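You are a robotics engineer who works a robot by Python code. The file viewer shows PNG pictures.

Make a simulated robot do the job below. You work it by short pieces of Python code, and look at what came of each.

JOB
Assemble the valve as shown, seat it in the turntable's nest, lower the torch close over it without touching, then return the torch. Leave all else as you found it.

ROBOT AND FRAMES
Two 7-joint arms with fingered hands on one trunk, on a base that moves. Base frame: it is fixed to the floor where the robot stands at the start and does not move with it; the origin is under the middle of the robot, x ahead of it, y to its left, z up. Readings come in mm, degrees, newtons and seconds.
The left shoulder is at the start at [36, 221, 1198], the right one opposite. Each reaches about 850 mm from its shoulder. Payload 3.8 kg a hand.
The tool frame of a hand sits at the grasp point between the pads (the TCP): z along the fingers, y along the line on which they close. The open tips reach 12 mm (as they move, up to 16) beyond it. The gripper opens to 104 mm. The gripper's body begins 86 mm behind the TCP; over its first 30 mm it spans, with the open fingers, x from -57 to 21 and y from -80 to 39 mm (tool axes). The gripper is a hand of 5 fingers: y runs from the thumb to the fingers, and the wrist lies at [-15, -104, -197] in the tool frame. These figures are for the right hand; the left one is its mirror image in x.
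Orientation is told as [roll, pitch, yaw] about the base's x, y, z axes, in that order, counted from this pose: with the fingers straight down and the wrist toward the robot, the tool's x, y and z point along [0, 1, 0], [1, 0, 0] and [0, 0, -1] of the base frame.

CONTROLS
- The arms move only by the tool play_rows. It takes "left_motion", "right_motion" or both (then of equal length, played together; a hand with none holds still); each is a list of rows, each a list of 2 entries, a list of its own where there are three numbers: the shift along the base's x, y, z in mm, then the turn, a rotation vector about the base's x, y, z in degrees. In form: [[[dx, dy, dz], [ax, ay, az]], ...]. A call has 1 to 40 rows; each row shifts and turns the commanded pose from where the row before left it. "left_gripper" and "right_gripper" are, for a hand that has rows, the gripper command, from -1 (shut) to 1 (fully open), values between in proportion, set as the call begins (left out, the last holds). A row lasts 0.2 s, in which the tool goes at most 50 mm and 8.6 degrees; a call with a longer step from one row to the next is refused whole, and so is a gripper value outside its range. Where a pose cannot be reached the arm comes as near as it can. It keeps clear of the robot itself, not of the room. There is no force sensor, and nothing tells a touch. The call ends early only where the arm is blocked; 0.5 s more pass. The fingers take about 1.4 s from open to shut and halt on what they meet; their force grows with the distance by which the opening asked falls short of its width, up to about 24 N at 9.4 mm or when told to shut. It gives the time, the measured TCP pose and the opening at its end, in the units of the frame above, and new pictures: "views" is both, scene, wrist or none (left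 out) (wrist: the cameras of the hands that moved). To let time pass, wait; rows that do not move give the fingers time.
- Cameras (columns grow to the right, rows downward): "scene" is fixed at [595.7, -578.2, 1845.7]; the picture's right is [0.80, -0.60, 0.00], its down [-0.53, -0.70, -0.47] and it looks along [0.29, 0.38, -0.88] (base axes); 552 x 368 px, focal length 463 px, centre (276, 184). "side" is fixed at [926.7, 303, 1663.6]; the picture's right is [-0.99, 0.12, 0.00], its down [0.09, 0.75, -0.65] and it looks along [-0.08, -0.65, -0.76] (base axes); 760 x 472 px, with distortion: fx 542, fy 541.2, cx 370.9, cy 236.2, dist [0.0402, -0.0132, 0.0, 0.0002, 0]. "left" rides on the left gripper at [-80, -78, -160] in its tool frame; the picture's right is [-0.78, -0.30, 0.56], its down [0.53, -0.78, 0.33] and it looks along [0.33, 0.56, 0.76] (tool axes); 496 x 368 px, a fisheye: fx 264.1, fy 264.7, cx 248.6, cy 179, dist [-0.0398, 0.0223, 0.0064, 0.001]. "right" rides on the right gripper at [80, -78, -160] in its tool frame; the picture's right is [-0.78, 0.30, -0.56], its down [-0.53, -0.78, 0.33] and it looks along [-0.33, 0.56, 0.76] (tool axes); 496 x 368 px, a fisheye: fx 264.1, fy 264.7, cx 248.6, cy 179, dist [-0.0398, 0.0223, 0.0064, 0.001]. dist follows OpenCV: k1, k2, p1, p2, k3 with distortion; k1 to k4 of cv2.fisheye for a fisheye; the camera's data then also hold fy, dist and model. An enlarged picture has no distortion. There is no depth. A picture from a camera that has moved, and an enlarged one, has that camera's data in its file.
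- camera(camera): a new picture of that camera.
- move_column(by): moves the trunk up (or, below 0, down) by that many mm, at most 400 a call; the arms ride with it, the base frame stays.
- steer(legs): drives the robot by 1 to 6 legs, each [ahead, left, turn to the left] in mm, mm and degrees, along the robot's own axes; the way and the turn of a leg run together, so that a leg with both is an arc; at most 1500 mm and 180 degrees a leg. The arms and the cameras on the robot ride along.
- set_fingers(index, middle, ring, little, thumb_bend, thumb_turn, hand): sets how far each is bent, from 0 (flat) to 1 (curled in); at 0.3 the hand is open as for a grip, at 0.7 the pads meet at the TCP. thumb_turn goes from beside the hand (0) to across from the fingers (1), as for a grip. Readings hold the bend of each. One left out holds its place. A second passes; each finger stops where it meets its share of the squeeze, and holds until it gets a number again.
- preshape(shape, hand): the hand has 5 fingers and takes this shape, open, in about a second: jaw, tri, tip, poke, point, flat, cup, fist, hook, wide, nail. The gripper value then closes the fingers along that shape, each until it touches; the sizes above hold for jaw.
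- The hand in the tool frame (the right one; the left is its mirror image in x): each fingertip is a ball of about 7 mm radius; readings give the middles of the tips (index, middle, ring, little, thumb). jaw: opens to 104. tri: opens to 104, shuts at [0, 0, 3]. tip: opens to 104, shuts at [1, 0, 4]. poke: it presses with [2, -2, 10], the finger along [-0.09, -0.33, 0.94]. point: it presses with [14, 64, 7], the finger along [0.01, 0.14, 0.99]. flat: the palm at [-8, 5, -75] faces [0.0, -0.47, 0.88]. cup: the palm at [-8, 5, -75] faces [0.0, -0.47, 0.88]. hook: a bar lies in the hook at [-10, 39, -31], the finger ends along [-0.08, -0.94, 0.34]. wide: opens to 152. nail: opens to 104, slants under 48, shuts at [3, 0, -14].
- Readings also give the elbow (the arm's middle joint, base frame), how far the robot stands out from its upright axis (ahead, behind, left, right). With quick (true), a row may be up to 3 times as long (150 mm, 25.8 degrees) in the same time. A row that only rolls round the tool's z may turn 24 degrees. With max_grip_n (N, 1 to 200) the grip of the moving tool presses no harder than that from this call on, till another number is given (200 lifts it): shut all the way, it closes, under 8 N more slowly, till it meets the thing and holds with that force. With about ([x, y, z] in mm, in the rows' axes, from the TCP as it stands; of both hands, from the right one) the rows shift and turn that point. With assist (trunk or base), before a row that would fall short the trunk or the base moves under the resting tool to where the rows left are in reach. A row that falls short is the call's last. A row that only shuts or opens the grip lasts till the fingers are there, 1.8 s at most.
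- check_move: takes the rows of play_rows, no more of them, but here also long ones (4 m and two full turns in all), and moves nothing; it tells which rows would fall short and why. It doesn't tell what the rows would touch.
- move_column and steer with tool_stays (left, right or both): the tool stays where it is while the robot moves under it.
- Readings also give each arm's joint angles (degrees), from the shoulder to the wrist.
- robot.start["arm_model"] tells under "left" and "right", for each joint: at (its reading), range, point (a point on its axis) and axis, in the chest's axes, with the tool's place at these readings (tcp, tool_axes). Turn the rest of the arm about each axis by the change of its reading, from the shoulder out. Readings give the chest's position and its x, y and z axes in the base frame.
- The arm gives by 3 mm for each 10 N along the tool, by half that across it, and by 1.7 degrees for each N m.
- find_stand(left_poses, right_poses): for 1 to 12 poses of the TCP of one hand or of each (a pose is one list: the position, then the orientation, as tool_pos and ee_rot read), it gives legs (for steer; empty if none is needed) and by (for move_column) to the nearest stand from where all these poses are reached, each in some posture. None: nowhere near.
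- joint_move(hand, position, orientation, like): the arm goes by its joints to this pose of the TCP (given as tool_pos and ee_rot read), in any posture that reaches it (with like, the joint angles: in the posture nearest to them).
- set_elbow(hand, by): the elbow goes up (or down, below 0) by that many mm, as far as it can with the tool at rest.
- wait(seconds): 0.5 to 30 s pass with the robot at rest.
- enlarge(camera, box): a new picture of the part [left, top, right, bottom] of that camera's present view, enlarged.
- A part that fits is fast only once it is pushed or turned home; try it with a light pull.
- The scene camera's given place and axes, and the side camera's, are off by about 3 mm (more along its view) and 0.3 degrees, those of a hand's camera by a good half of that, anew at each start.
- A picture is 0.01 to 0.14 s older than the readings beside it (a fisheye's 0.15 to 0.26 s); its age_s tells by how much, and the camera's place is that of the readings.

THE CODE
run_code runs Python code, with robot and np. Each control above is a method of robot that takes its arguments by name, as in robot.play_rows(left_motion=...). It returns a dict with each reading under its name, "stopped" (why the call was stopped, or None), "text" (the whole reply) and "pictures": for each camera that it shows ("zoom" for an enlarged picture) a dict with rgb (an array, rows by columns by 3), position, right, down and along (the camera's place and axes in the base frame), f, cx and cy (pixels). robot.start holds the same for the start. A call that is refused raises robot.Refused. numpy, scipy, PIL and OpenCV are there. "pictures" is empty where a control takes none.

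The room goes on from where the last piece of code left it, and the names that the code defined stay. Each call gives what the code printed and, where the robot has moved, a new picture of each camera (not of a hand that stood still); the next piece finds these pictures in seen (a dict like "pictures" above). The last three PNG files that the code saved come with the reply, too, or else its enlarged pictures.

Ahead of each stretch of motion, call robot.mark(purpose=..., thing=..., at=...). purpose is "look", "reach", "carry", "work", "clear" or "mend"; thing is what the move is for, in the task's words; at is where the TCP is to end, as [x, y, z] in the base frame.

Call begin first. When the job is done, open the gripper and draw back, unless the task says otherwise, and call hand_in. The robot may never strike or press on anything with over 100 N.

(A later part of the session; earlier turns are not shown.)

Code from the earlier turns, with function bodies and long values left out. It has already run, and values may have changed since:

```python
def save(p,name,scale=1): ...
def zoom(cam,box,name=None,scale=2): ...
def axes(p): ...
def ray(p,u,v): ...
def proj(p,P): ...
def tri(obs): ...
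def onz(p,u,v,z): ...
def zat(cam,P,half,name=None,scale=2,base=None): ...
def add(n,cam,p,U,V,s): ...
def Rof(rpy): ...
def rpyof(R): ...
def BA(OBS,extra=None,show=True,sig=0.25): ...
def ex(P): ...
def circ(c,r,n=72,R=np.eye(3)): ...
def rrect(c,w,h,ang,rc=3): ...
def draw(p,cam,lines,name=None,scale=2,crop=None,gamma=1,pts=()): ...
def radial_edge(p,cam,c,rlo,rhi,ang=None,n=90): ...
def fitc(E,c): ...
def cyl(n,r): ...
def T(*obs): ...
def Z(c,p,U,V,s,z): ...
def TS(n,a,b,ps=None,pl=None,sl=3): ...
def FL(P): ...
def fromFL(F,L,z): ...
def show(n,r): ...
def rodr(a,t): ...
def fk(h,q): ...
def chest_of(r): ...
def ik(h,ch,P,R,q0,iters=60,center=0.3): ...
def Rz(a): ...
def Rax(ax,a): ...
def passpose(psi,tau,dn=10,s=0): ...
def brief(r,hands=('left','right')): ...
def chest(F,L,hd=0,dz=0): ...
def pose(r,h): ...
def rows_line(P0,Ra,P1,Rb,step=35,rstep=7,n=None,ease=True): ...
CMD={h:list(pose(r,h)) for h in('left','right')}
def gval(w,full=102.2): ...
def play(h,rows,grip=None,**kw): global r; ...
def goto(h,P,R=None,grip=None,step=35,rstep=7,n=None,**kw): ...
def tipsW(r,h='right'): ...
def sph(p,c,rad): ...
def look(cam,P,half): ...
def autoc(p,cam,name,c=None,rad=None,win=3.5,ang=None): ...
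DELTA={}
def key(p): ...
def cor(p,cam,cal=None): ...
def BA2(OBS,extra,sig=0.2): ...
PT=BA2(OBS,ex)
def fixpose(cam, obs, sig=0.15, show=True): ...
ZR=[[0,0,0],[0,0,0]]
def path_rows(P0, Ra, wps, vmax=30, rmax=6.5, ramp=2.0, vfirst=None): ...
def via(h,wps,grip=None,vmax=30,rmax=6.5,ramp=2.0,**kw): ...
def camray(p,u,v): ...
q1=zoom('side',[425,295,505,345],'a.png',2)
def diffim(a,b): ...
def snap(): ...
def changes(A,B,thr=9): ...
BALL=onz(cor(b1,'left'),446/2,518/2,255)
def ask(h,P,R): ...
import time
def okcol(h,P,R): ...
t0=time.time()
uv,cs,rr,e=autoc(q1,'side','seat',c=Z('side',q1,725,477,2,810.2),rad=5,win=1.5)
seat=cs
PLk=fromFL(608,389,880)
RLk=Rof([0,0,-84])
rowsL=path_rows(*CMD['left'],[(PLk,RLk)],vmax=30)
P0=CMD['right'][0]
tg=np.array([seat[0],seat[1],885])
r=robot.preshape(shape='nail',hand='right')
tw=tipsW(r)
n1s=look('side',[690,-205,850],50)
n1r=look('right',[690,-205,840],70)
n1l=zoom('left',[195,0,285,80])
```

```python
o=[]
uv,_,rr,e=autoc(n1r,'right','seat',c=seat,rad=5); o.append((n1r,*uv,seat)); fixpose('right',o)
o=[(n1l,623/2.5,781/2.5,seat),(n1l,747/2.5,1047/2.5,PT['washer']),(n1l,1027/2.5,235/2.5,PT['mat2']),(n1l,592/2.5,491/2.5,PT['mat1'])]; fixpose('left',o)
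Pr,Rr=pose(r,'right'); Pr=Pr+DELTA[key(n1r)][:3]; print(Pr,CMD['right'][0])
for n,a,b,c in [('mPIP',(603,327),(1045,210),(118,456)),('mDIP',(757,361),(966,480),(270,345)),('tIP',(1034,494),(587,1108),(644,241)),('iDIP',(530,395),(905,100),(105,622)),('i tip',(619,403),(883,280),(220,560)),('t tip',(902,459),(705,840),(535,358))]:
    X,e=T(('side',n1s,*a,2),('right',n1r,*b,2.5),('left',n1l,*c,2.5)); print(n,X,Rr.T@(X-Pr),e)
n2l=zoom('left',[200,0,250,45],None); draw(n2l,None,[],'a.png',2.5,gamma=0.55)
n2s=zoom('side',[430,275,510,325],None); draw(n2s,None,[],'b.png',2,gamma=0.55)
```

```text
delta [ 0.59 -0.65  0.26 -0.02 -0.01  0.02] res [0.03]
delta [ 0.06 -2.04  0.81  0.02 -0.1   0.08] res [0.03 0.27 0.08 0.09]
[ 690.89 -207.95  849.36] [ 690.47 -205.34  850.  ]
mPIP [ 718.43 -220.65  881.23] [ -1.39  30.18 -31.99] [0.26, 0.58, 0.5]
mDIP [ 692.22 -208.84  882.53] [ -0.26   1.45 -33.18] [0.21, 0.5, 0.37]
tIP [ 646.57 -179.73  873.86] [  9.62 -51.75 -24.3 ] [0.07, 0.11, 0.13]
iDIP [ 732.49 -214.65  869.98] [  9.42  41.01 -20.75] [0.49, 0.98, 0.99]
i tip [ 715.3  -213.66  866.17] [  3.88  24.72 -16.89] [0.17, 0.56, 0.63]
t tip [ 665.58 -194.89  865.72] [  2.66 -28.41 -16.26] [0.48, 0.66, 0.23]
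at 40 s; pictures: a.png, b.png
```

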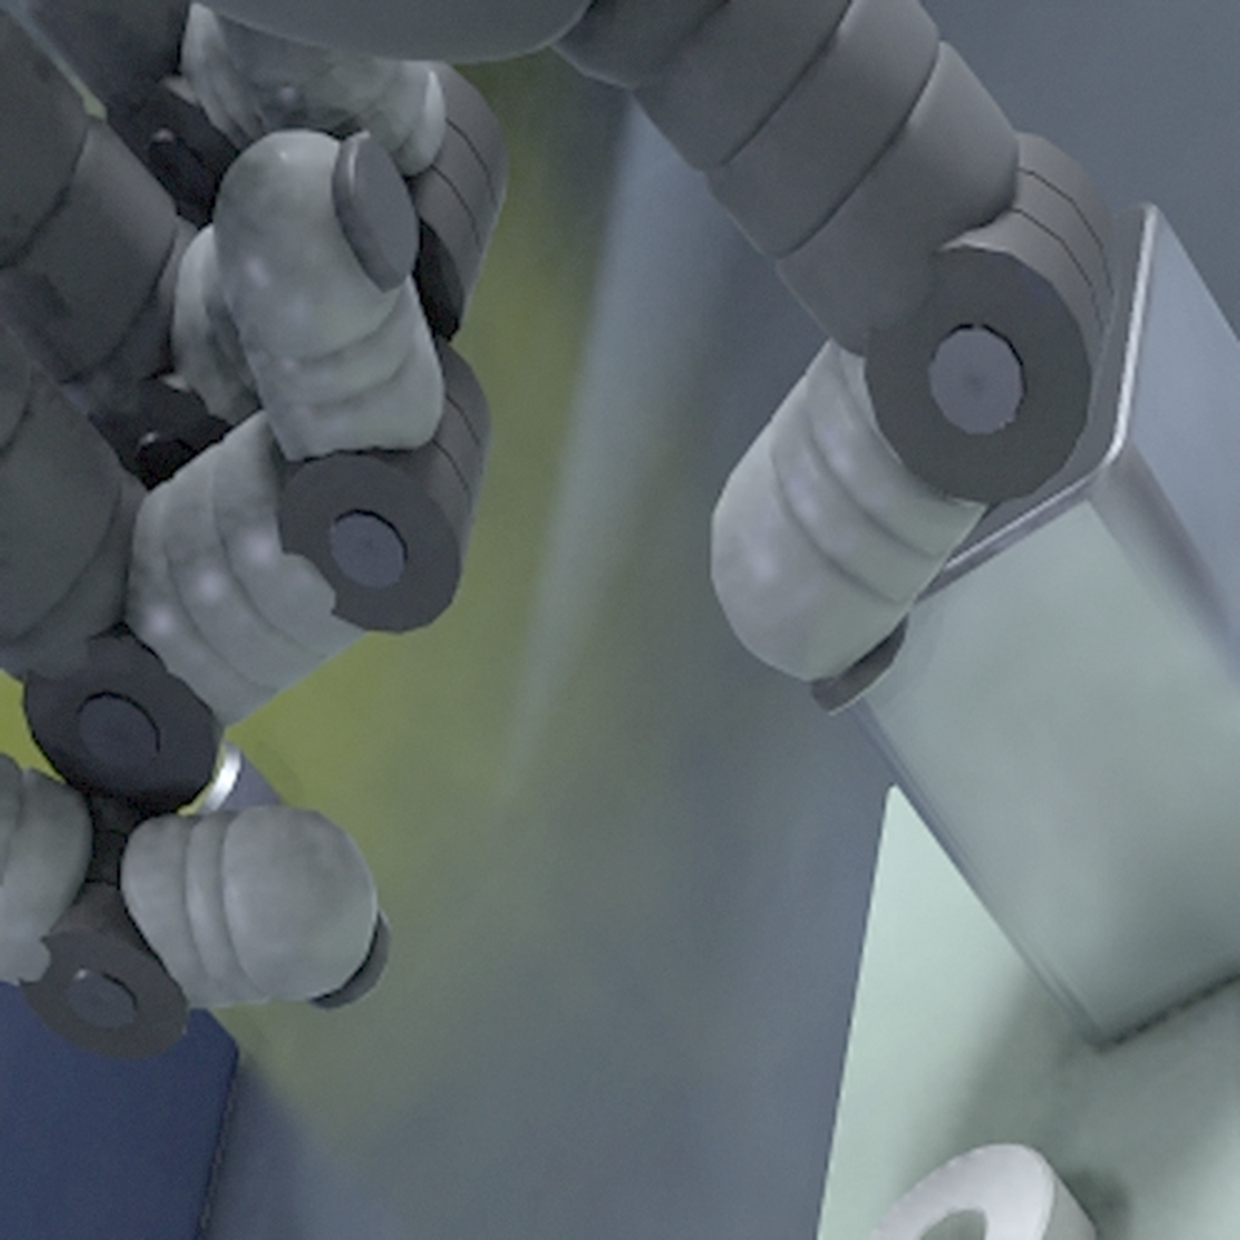

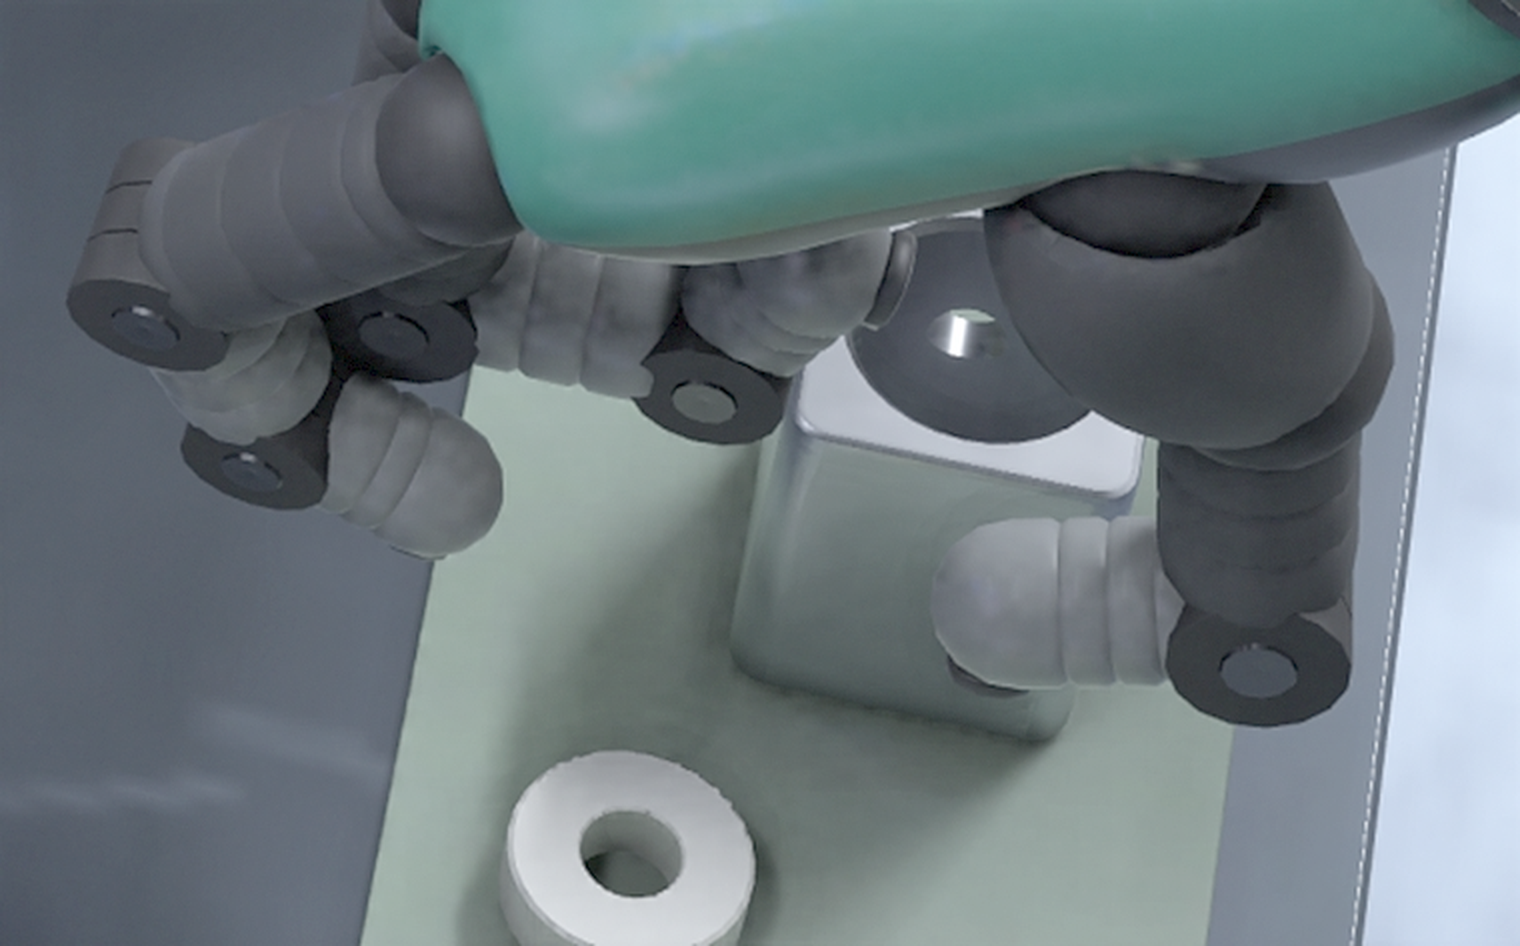

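```python
RN=Rof([-6,0,-4])
mid_t=CMD['right'][1].T@(np.array([690.45,-204.6,865.6])-CMD['right'][0]); print(mid_t)
tg=np.array([seat[0],seat[1],814.0])-RN@mid_t; print(tg)
P0=CMD['right'][0]
via('right',[(0.5*P0+0.5*tg+[0,0,8],RN),(tg,None)],grip=-0.38,vmax=14,rmax=6)
tw=tipsW(r); print(tw)
n3s=look('side',seat+[0,0,5],32); n3r=look('right',seat+[0,0,3],55); n3l=look('left',seat+[0,0,12],30)
for p,c,n,s in((n3s,'side','a.png',2),(n3r,'right','b.png',2.5),(n3l,'left','c.png',2.5)): draw(p,c,[],n,s,gamma=0.6)
```

```text
[  0.68  -0.29 -15.6 ]
[ 690.6  -207.66  798.56]
t 42.5 stop None | cmd [ 690.6  -207.66  798.56] [-6.  0. -4.] | read [ 690.4 -208.2  798.3] [-5.8, 0.3, -4.0] gap 31.7
 tips [[1.7, 22.7, -14.6], [-9.2, -4.1, -47.2], [-25.1, -7.7, -55.0], [-35.2, -8.1, -62.0], [1.8, -24.4, -14.6]] q [8.7, 31.6, -47.0, 99.9, 1.5, -53.5, 36.1]
[[ 713.34 -206.63  812.53]
 [ 686.25 -212.3   846.21]
 [ 681.66 -227.05  855.59]
 [ 680.65 -236.34  863.58]
 [ 666.36 -203.24  812.77]]
at 42 s; pictures: scene, right, side, a.png, b.png, c.png
```

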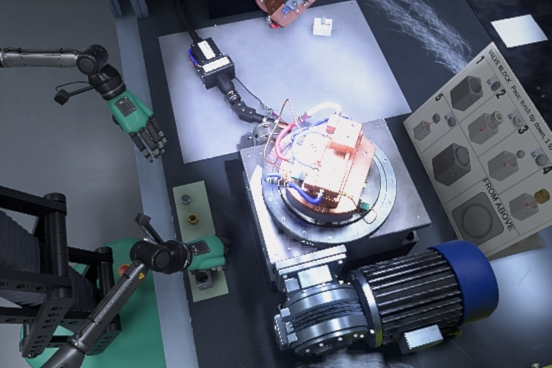

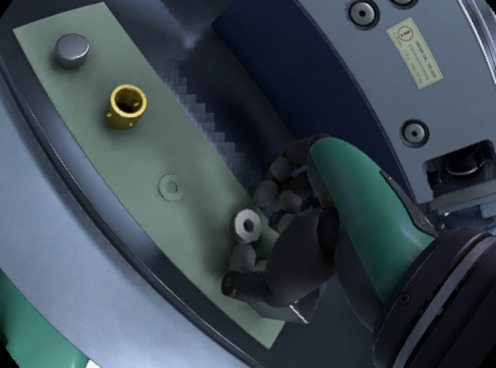

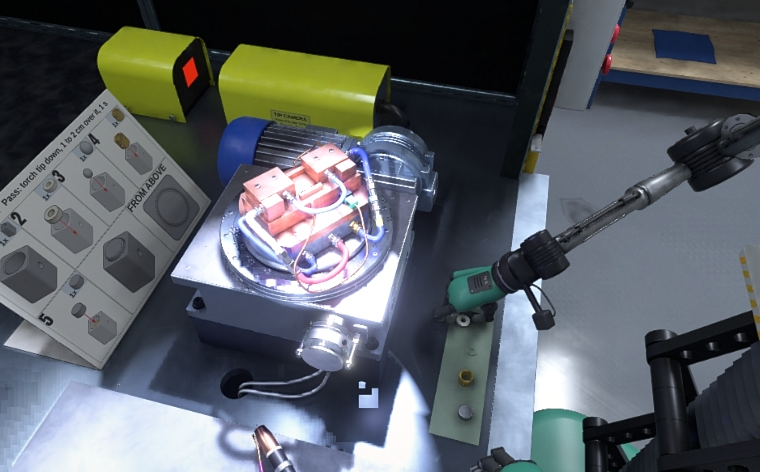

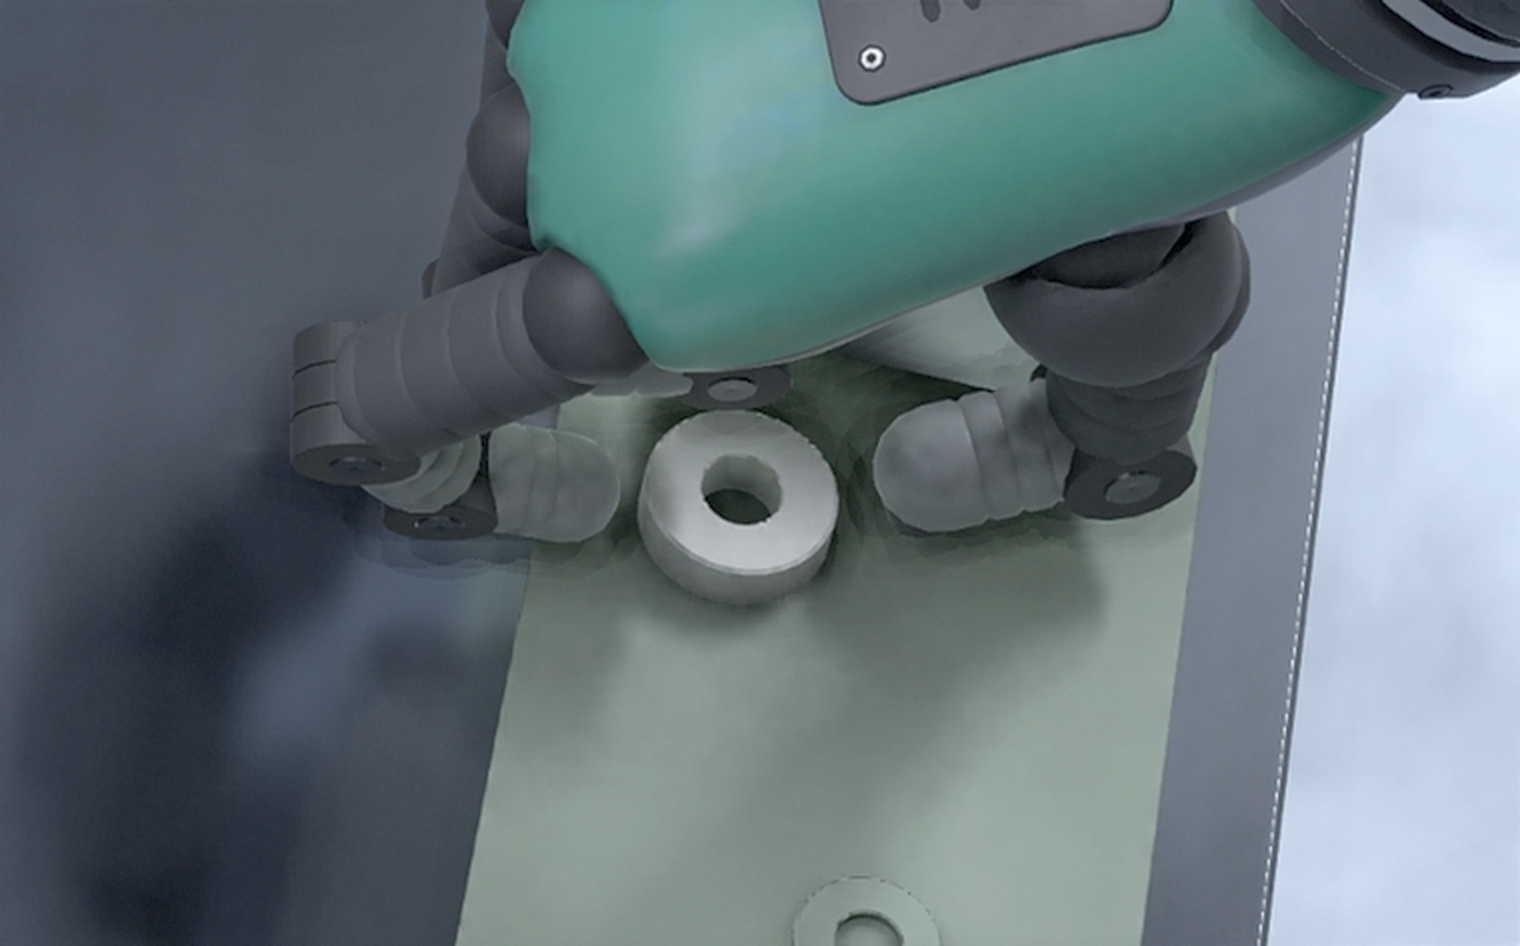

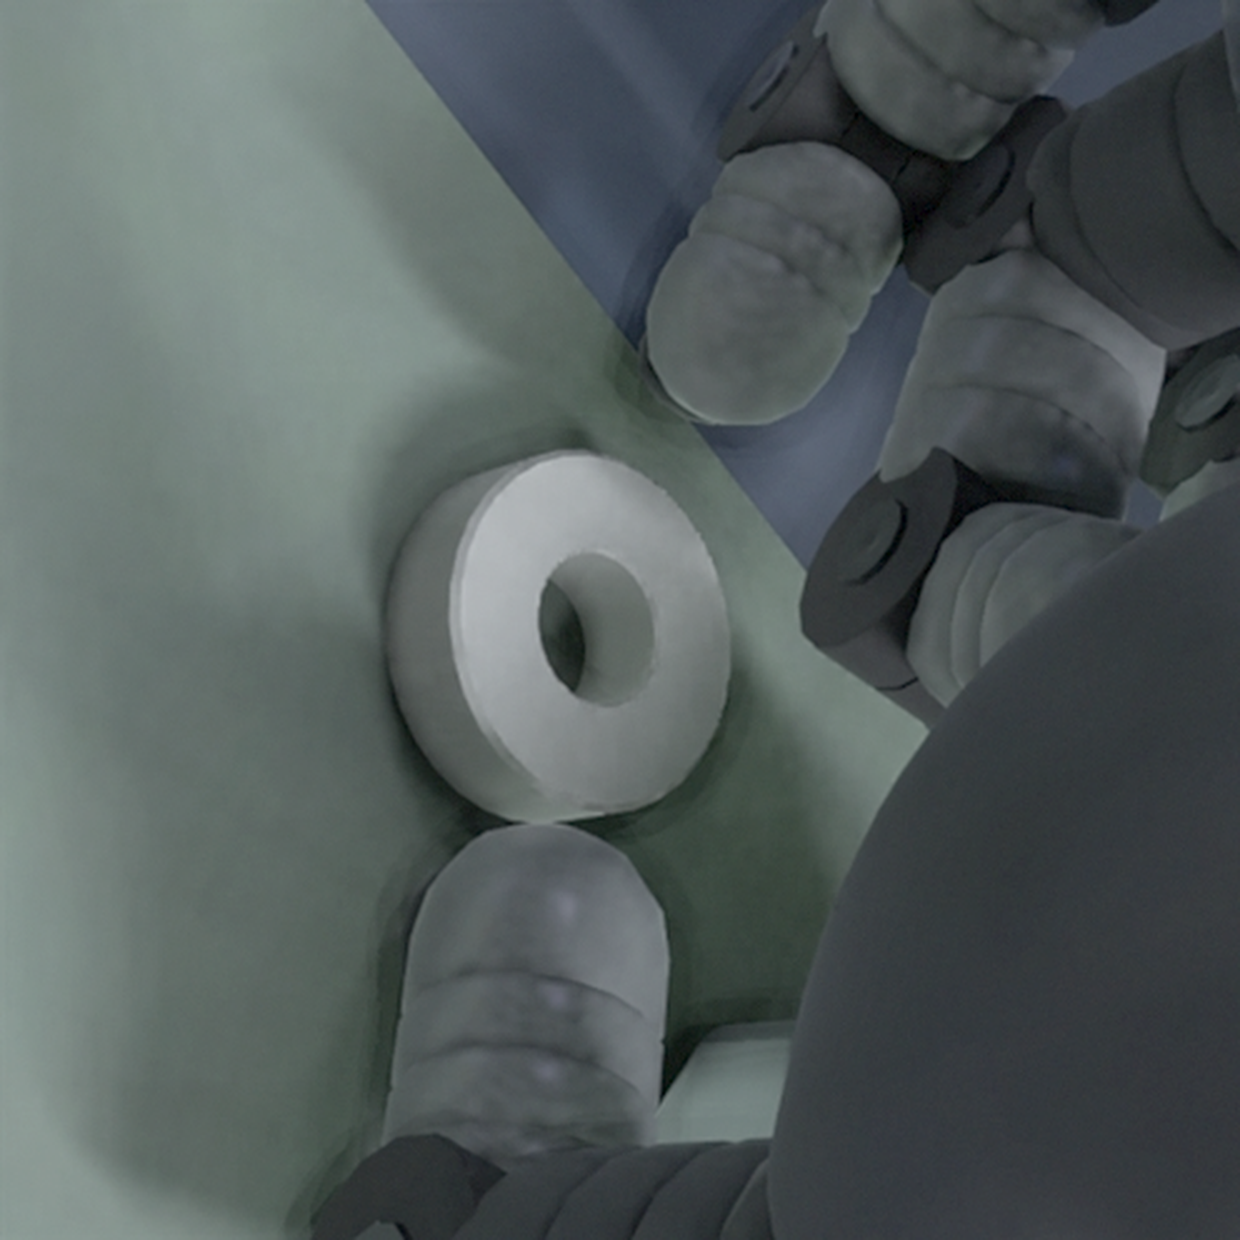

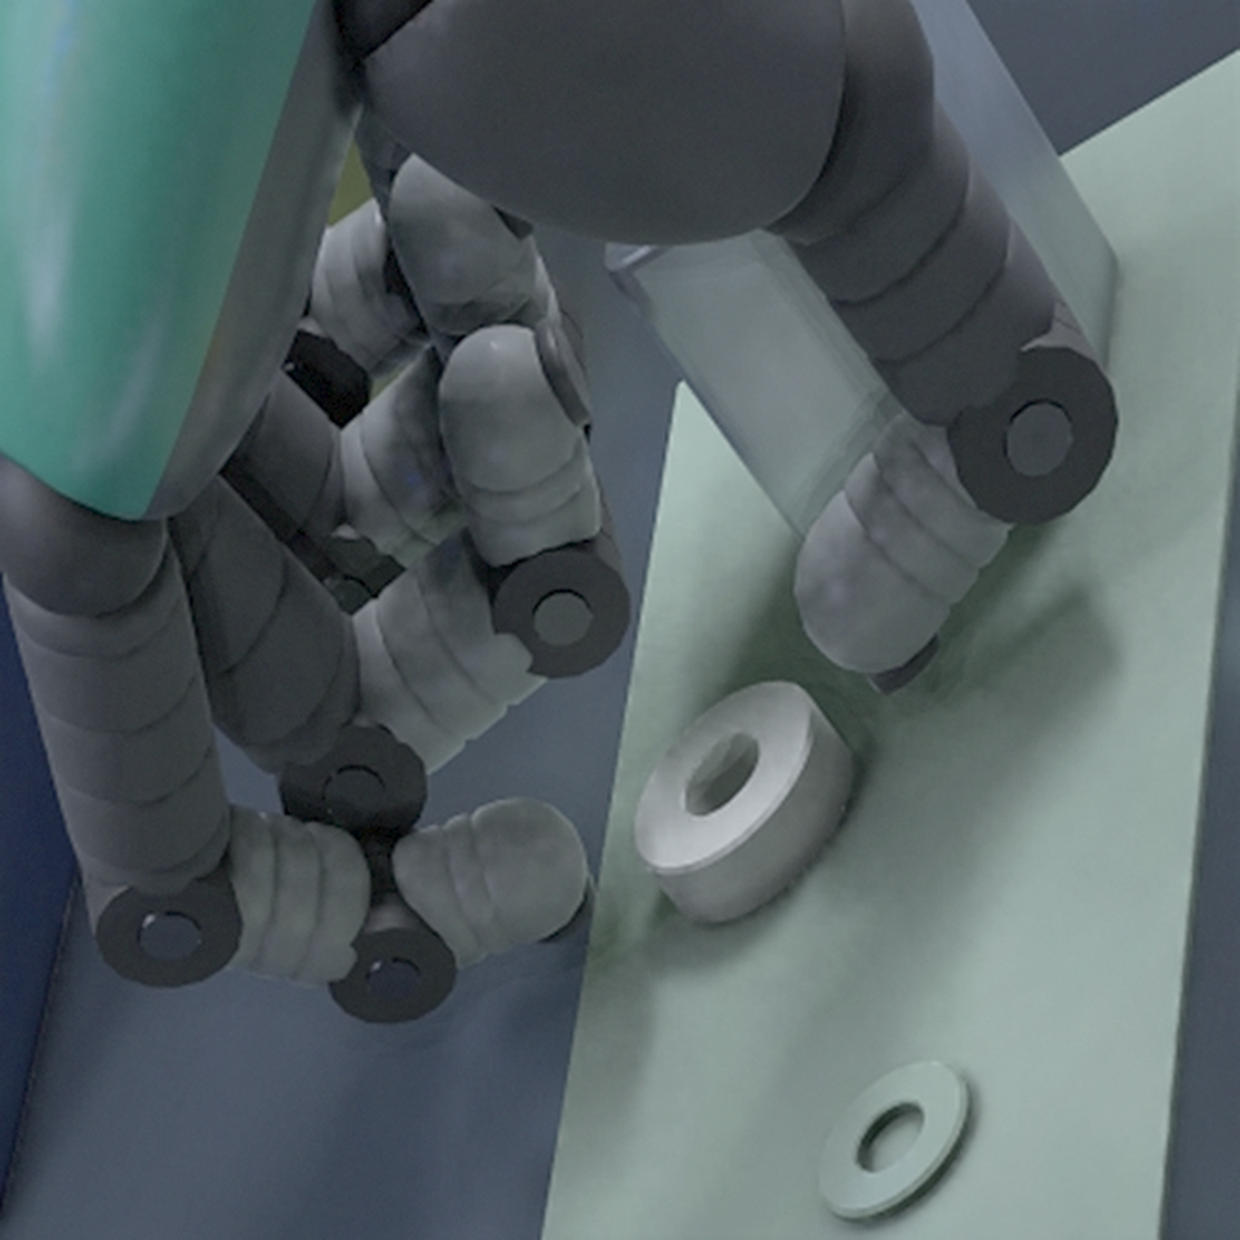

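```python
n3r2=look('right',[715,-95,815],85)
def fixR(p1,c1,p2,names=('cage','washer')):
    o=[]
    if p1 is not None:
        uv,_,rr,e=autoc(p1,'right','seat',c=c1,rad=5); o.append((p1,*uv,c1))
    for n in names:
        uv,_,rr,e=autoc(p2,'right',n,rad={'cage':11.35,'washer':4.0,'cap':10.4}[n]); o.append((p2,*uv,PT[n])); print(n,round(rr,2),round(e,3))
    return fixpose('right',o)
fixR(n3r,seat,n3r2)
fixpose('left',[(n3l,722/2.5,773/2.5,seat),(n3l,890/2.5,1138/2.5,PT['washer']),(n3l,680/2.5,380/2.5,PT['mat1'])])
I=T(('side',n3s,565,487,2),('right',n3r,748,325,2.5),('left',n3l,520,868,2.5)); Th=T(('side',n3s,935,467,2),('right',n3r,540,945,2.5),('left',n3l,870,597,2.5))
print(I,Th,(I[0]+Th[0])/2,seat)
print('tIP',T(('side',n3s,1133,486,2),('left',n3l,1039,438,2.5)),'iDIP',T(('side',n3s,436,523,2),('left',n3l,392,977,2.5),('right',n3r,772,78,2.5)))
print(cor(n3r,'right')['position'])
```

```text
cage 11.32 0.015
washer 4.05 0.035
delta [0.25 0.07 1.96 0.02 0.05 0.05] res [0.14 0.19 0.09]
delta [-0.12 -2.14  0.86  0.03  0.01  0.13] res [0.17 0.36 0.12]
(array([ 713.28, -205.91,  816.22]), [0.74, 0.56, 0.28]) (array([ 667.47, -202.43,  816.38]), [0.34, 0.42, 0.1]) [ 690.38 -204.17  816.3 ] [ 690.47 -205.34  810.2 ]
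tIP (array([ 645.36, -193.07,  822.36]), [0.58, 0.58]) iDIP (array([ 730.55, -201.37,  818.44]), [0.71, 0.54, 0.31])
[ 621.27 -106.66  952.  ]
at 42 s; pictures: 262_zoom.png
```

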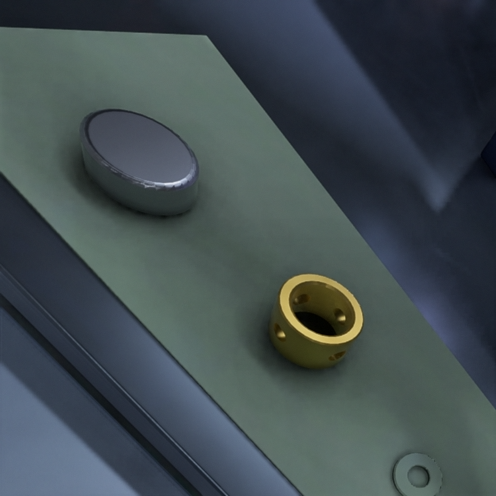

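```python
c_before=cor(n3r,'right')['position']
play('right',[[[0.05,-0.7,-3.5],[0,0,0]],[[0.05,-0.2,-2.5],[0,0,0]]])
n4s=look('side',seat+[0,0,5],32); n4r=look('right',seat+[0,0,3],55); n4l=look('left',seat+[0,0,12],30); n4r2=look('right',[715,-95,815],85)
fixR(n4r,seat,n4r2); print('moved',cor(n4r,'right')['position']-c_before)
for p,c,n,s in((n4s,'side','a.png',2),(n4r,'right','b.png',2.5),(n4l,'left','c.png',2.5)): draw(p,c,[],n,s,gamma=0.6)
```

```text
t 43.3 stop None | cmd [ 690.7  -208.56  792.56] [-6.  0. -4.] | read [ 692.5 -208.9  794.3] [-5.8, 0.2, -4.0] gap 31.3
 tips [[1.6, 22.6, -14.8], [-9.2, -4.1, -47.2], [-25.1, -7.7, -55.0], [-35.2, -8.1, -62.0], [1.8, -24.4, -14.6]] q [8.8, 31.2, -47.1, 98.8, 1.2, -52.6, 36.1]
cage 11.42 0.021
washer 4.09 0.044
delta [ 0.07 -0.98  1.17 -0.02  0.03  0.13] res [0.09 0.1  0.08]
moved [ 0.18 -0.59 -6.16]
at 43 s; pictures: scene, right, side, a.png, b.png, c.png
```

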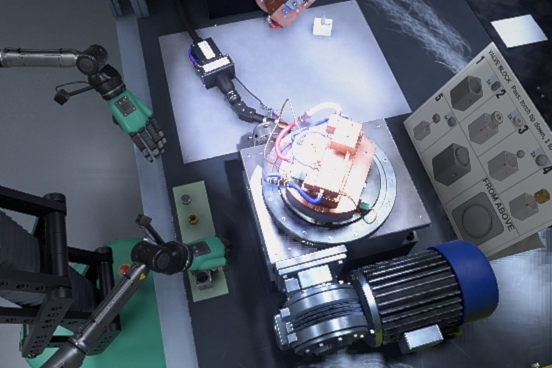

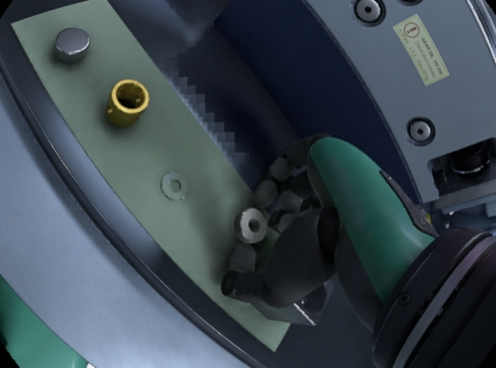

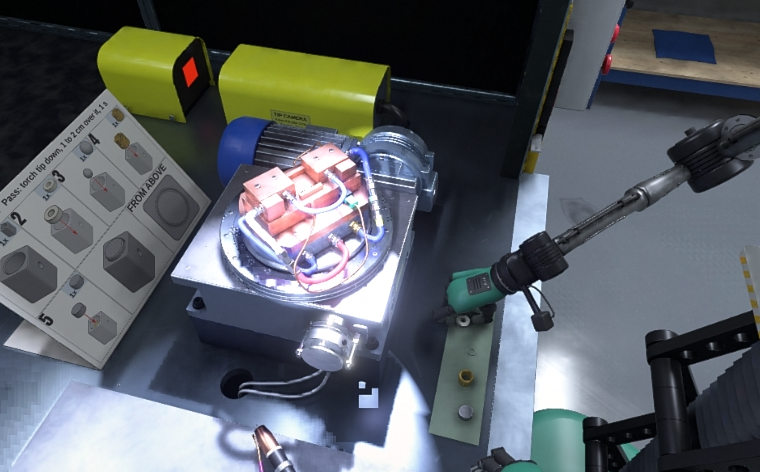

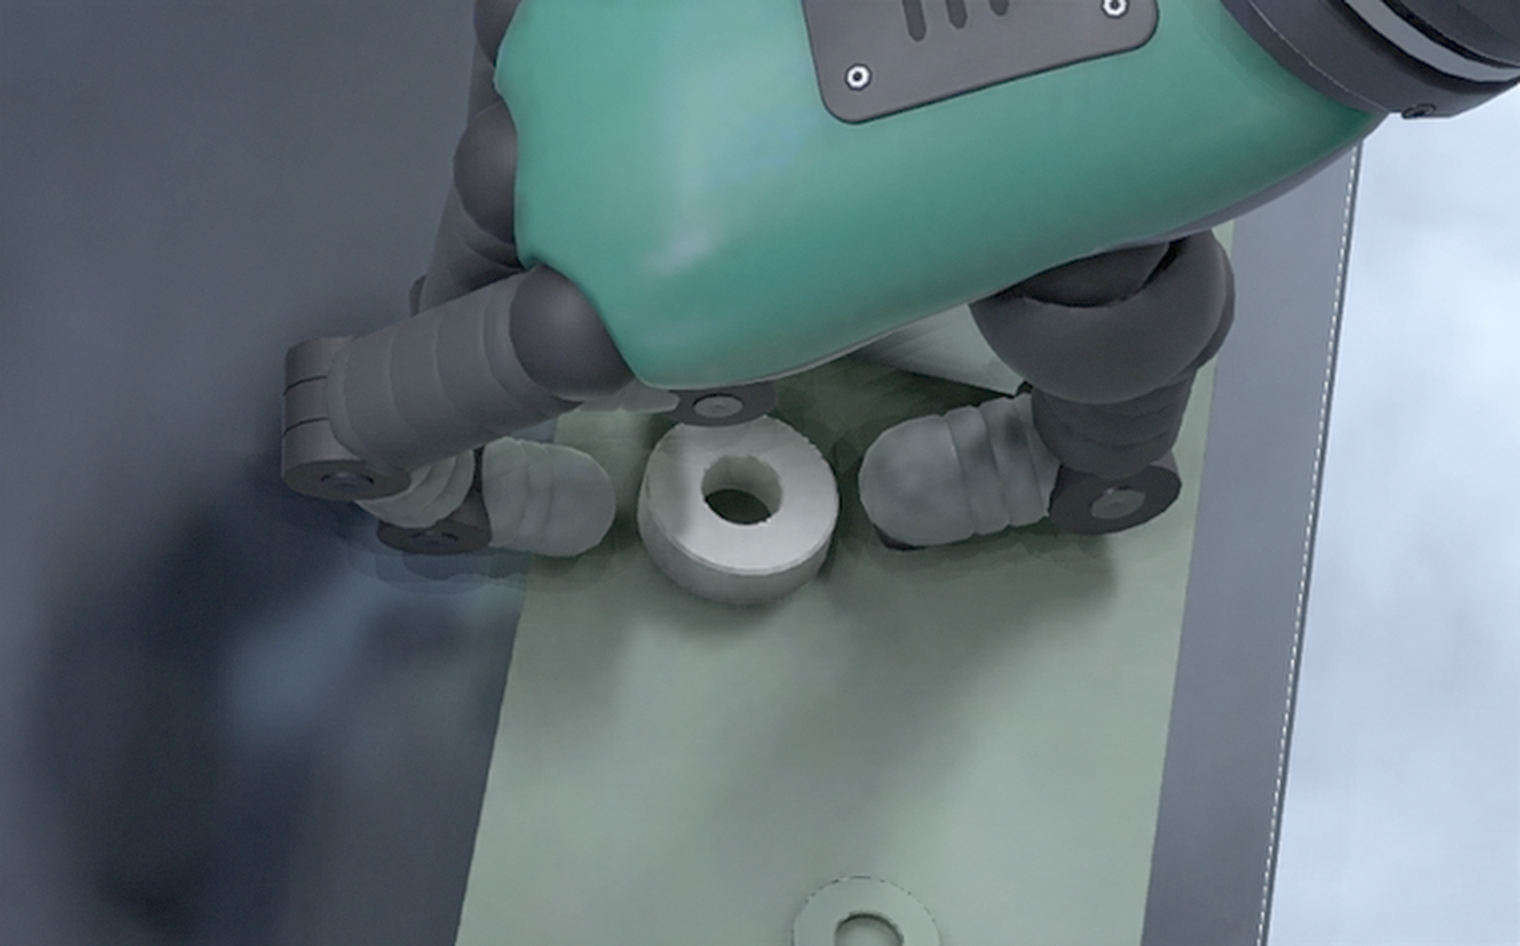

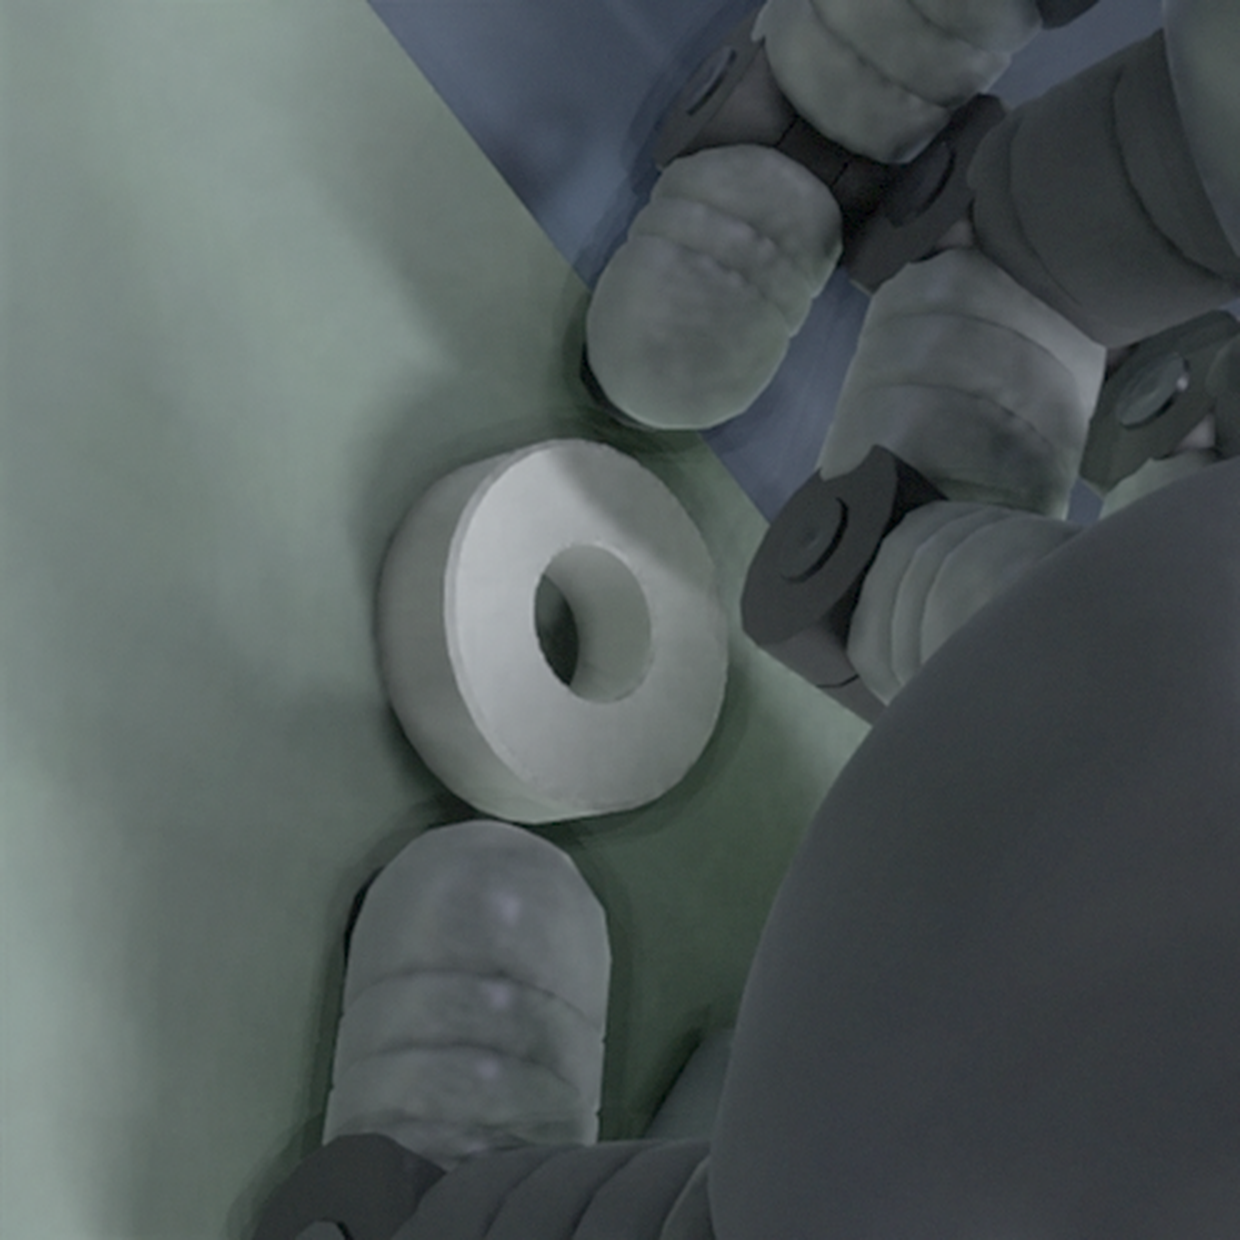

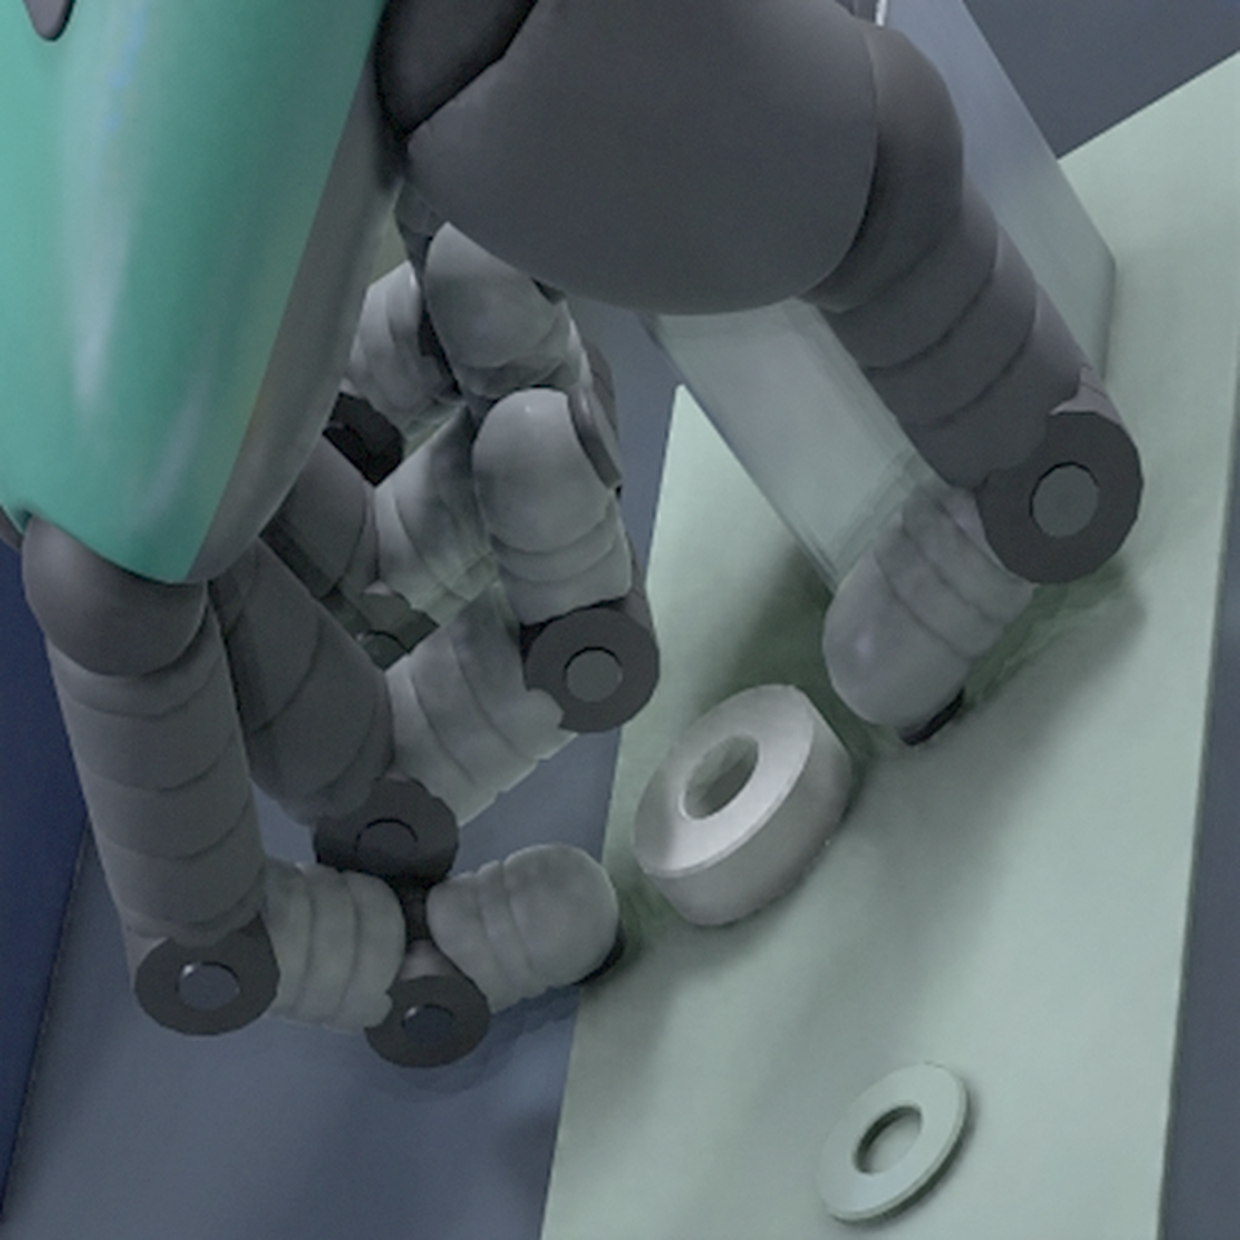

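```python
play('right',[[[0,0,-1.0],[0,0,0]]])
play('right',[ZR],grip=-1,max_grip_n=5)
n5s=look('side',seat+[0,0,5],28); n5r=look('right',seat+[0,0,3],50); n5l=look('left',seat+[0,0,8],24)
for p,c,n,s in((n5s,'side','a.png',2),(n5r,'right','b.png',2.5),(n5l,'left','c.png',2.5)): draw(p,c,[],n,s,gamma=0.6)
print(r['right_bend'])
```

```text
t 44.0 stop None | cmd [ 690.7  -208.56  791.56] [-6.  0. -4.] | read [ 690.8 -208.7  793.9] [-5.8, -0.2, -4.2] gap 32.7
 tips [[2.3, 23.5, -14.8], [-9.2, -4.1, -47.2], [-25.1, -7.7, -55.0], [-35.2, -8.1, -62.0], [2.1, -25.0, -14.7]] q [8.6, 31.2, -47.0, 98.9, 0.9, -52.4, 36.3]
t 44.7 stop None | cmd [ 690.7  -208.56  791.56] [-6.  0. -4.] | read [ 694.6 -208.   795.6] [-5.8, -0.3, -4.2] gap 24.8
 tips [[1.4, 19.2, -13.6], [-9.2, -4.1, -47.2], [-25.1, -7.7, -55.0], [-35.2, -8.1, -62.0], [1.7, -19.6, -14.8]] q [8.8, 31.1, -47.0, 98.7, 1.0, -52.4, 36.2]
[0.72, 0.93, 0.95, 0.96, 0.5, 1.0]
at 45 s; pictures: scene, right, side, a.png, b.png, c.png
```

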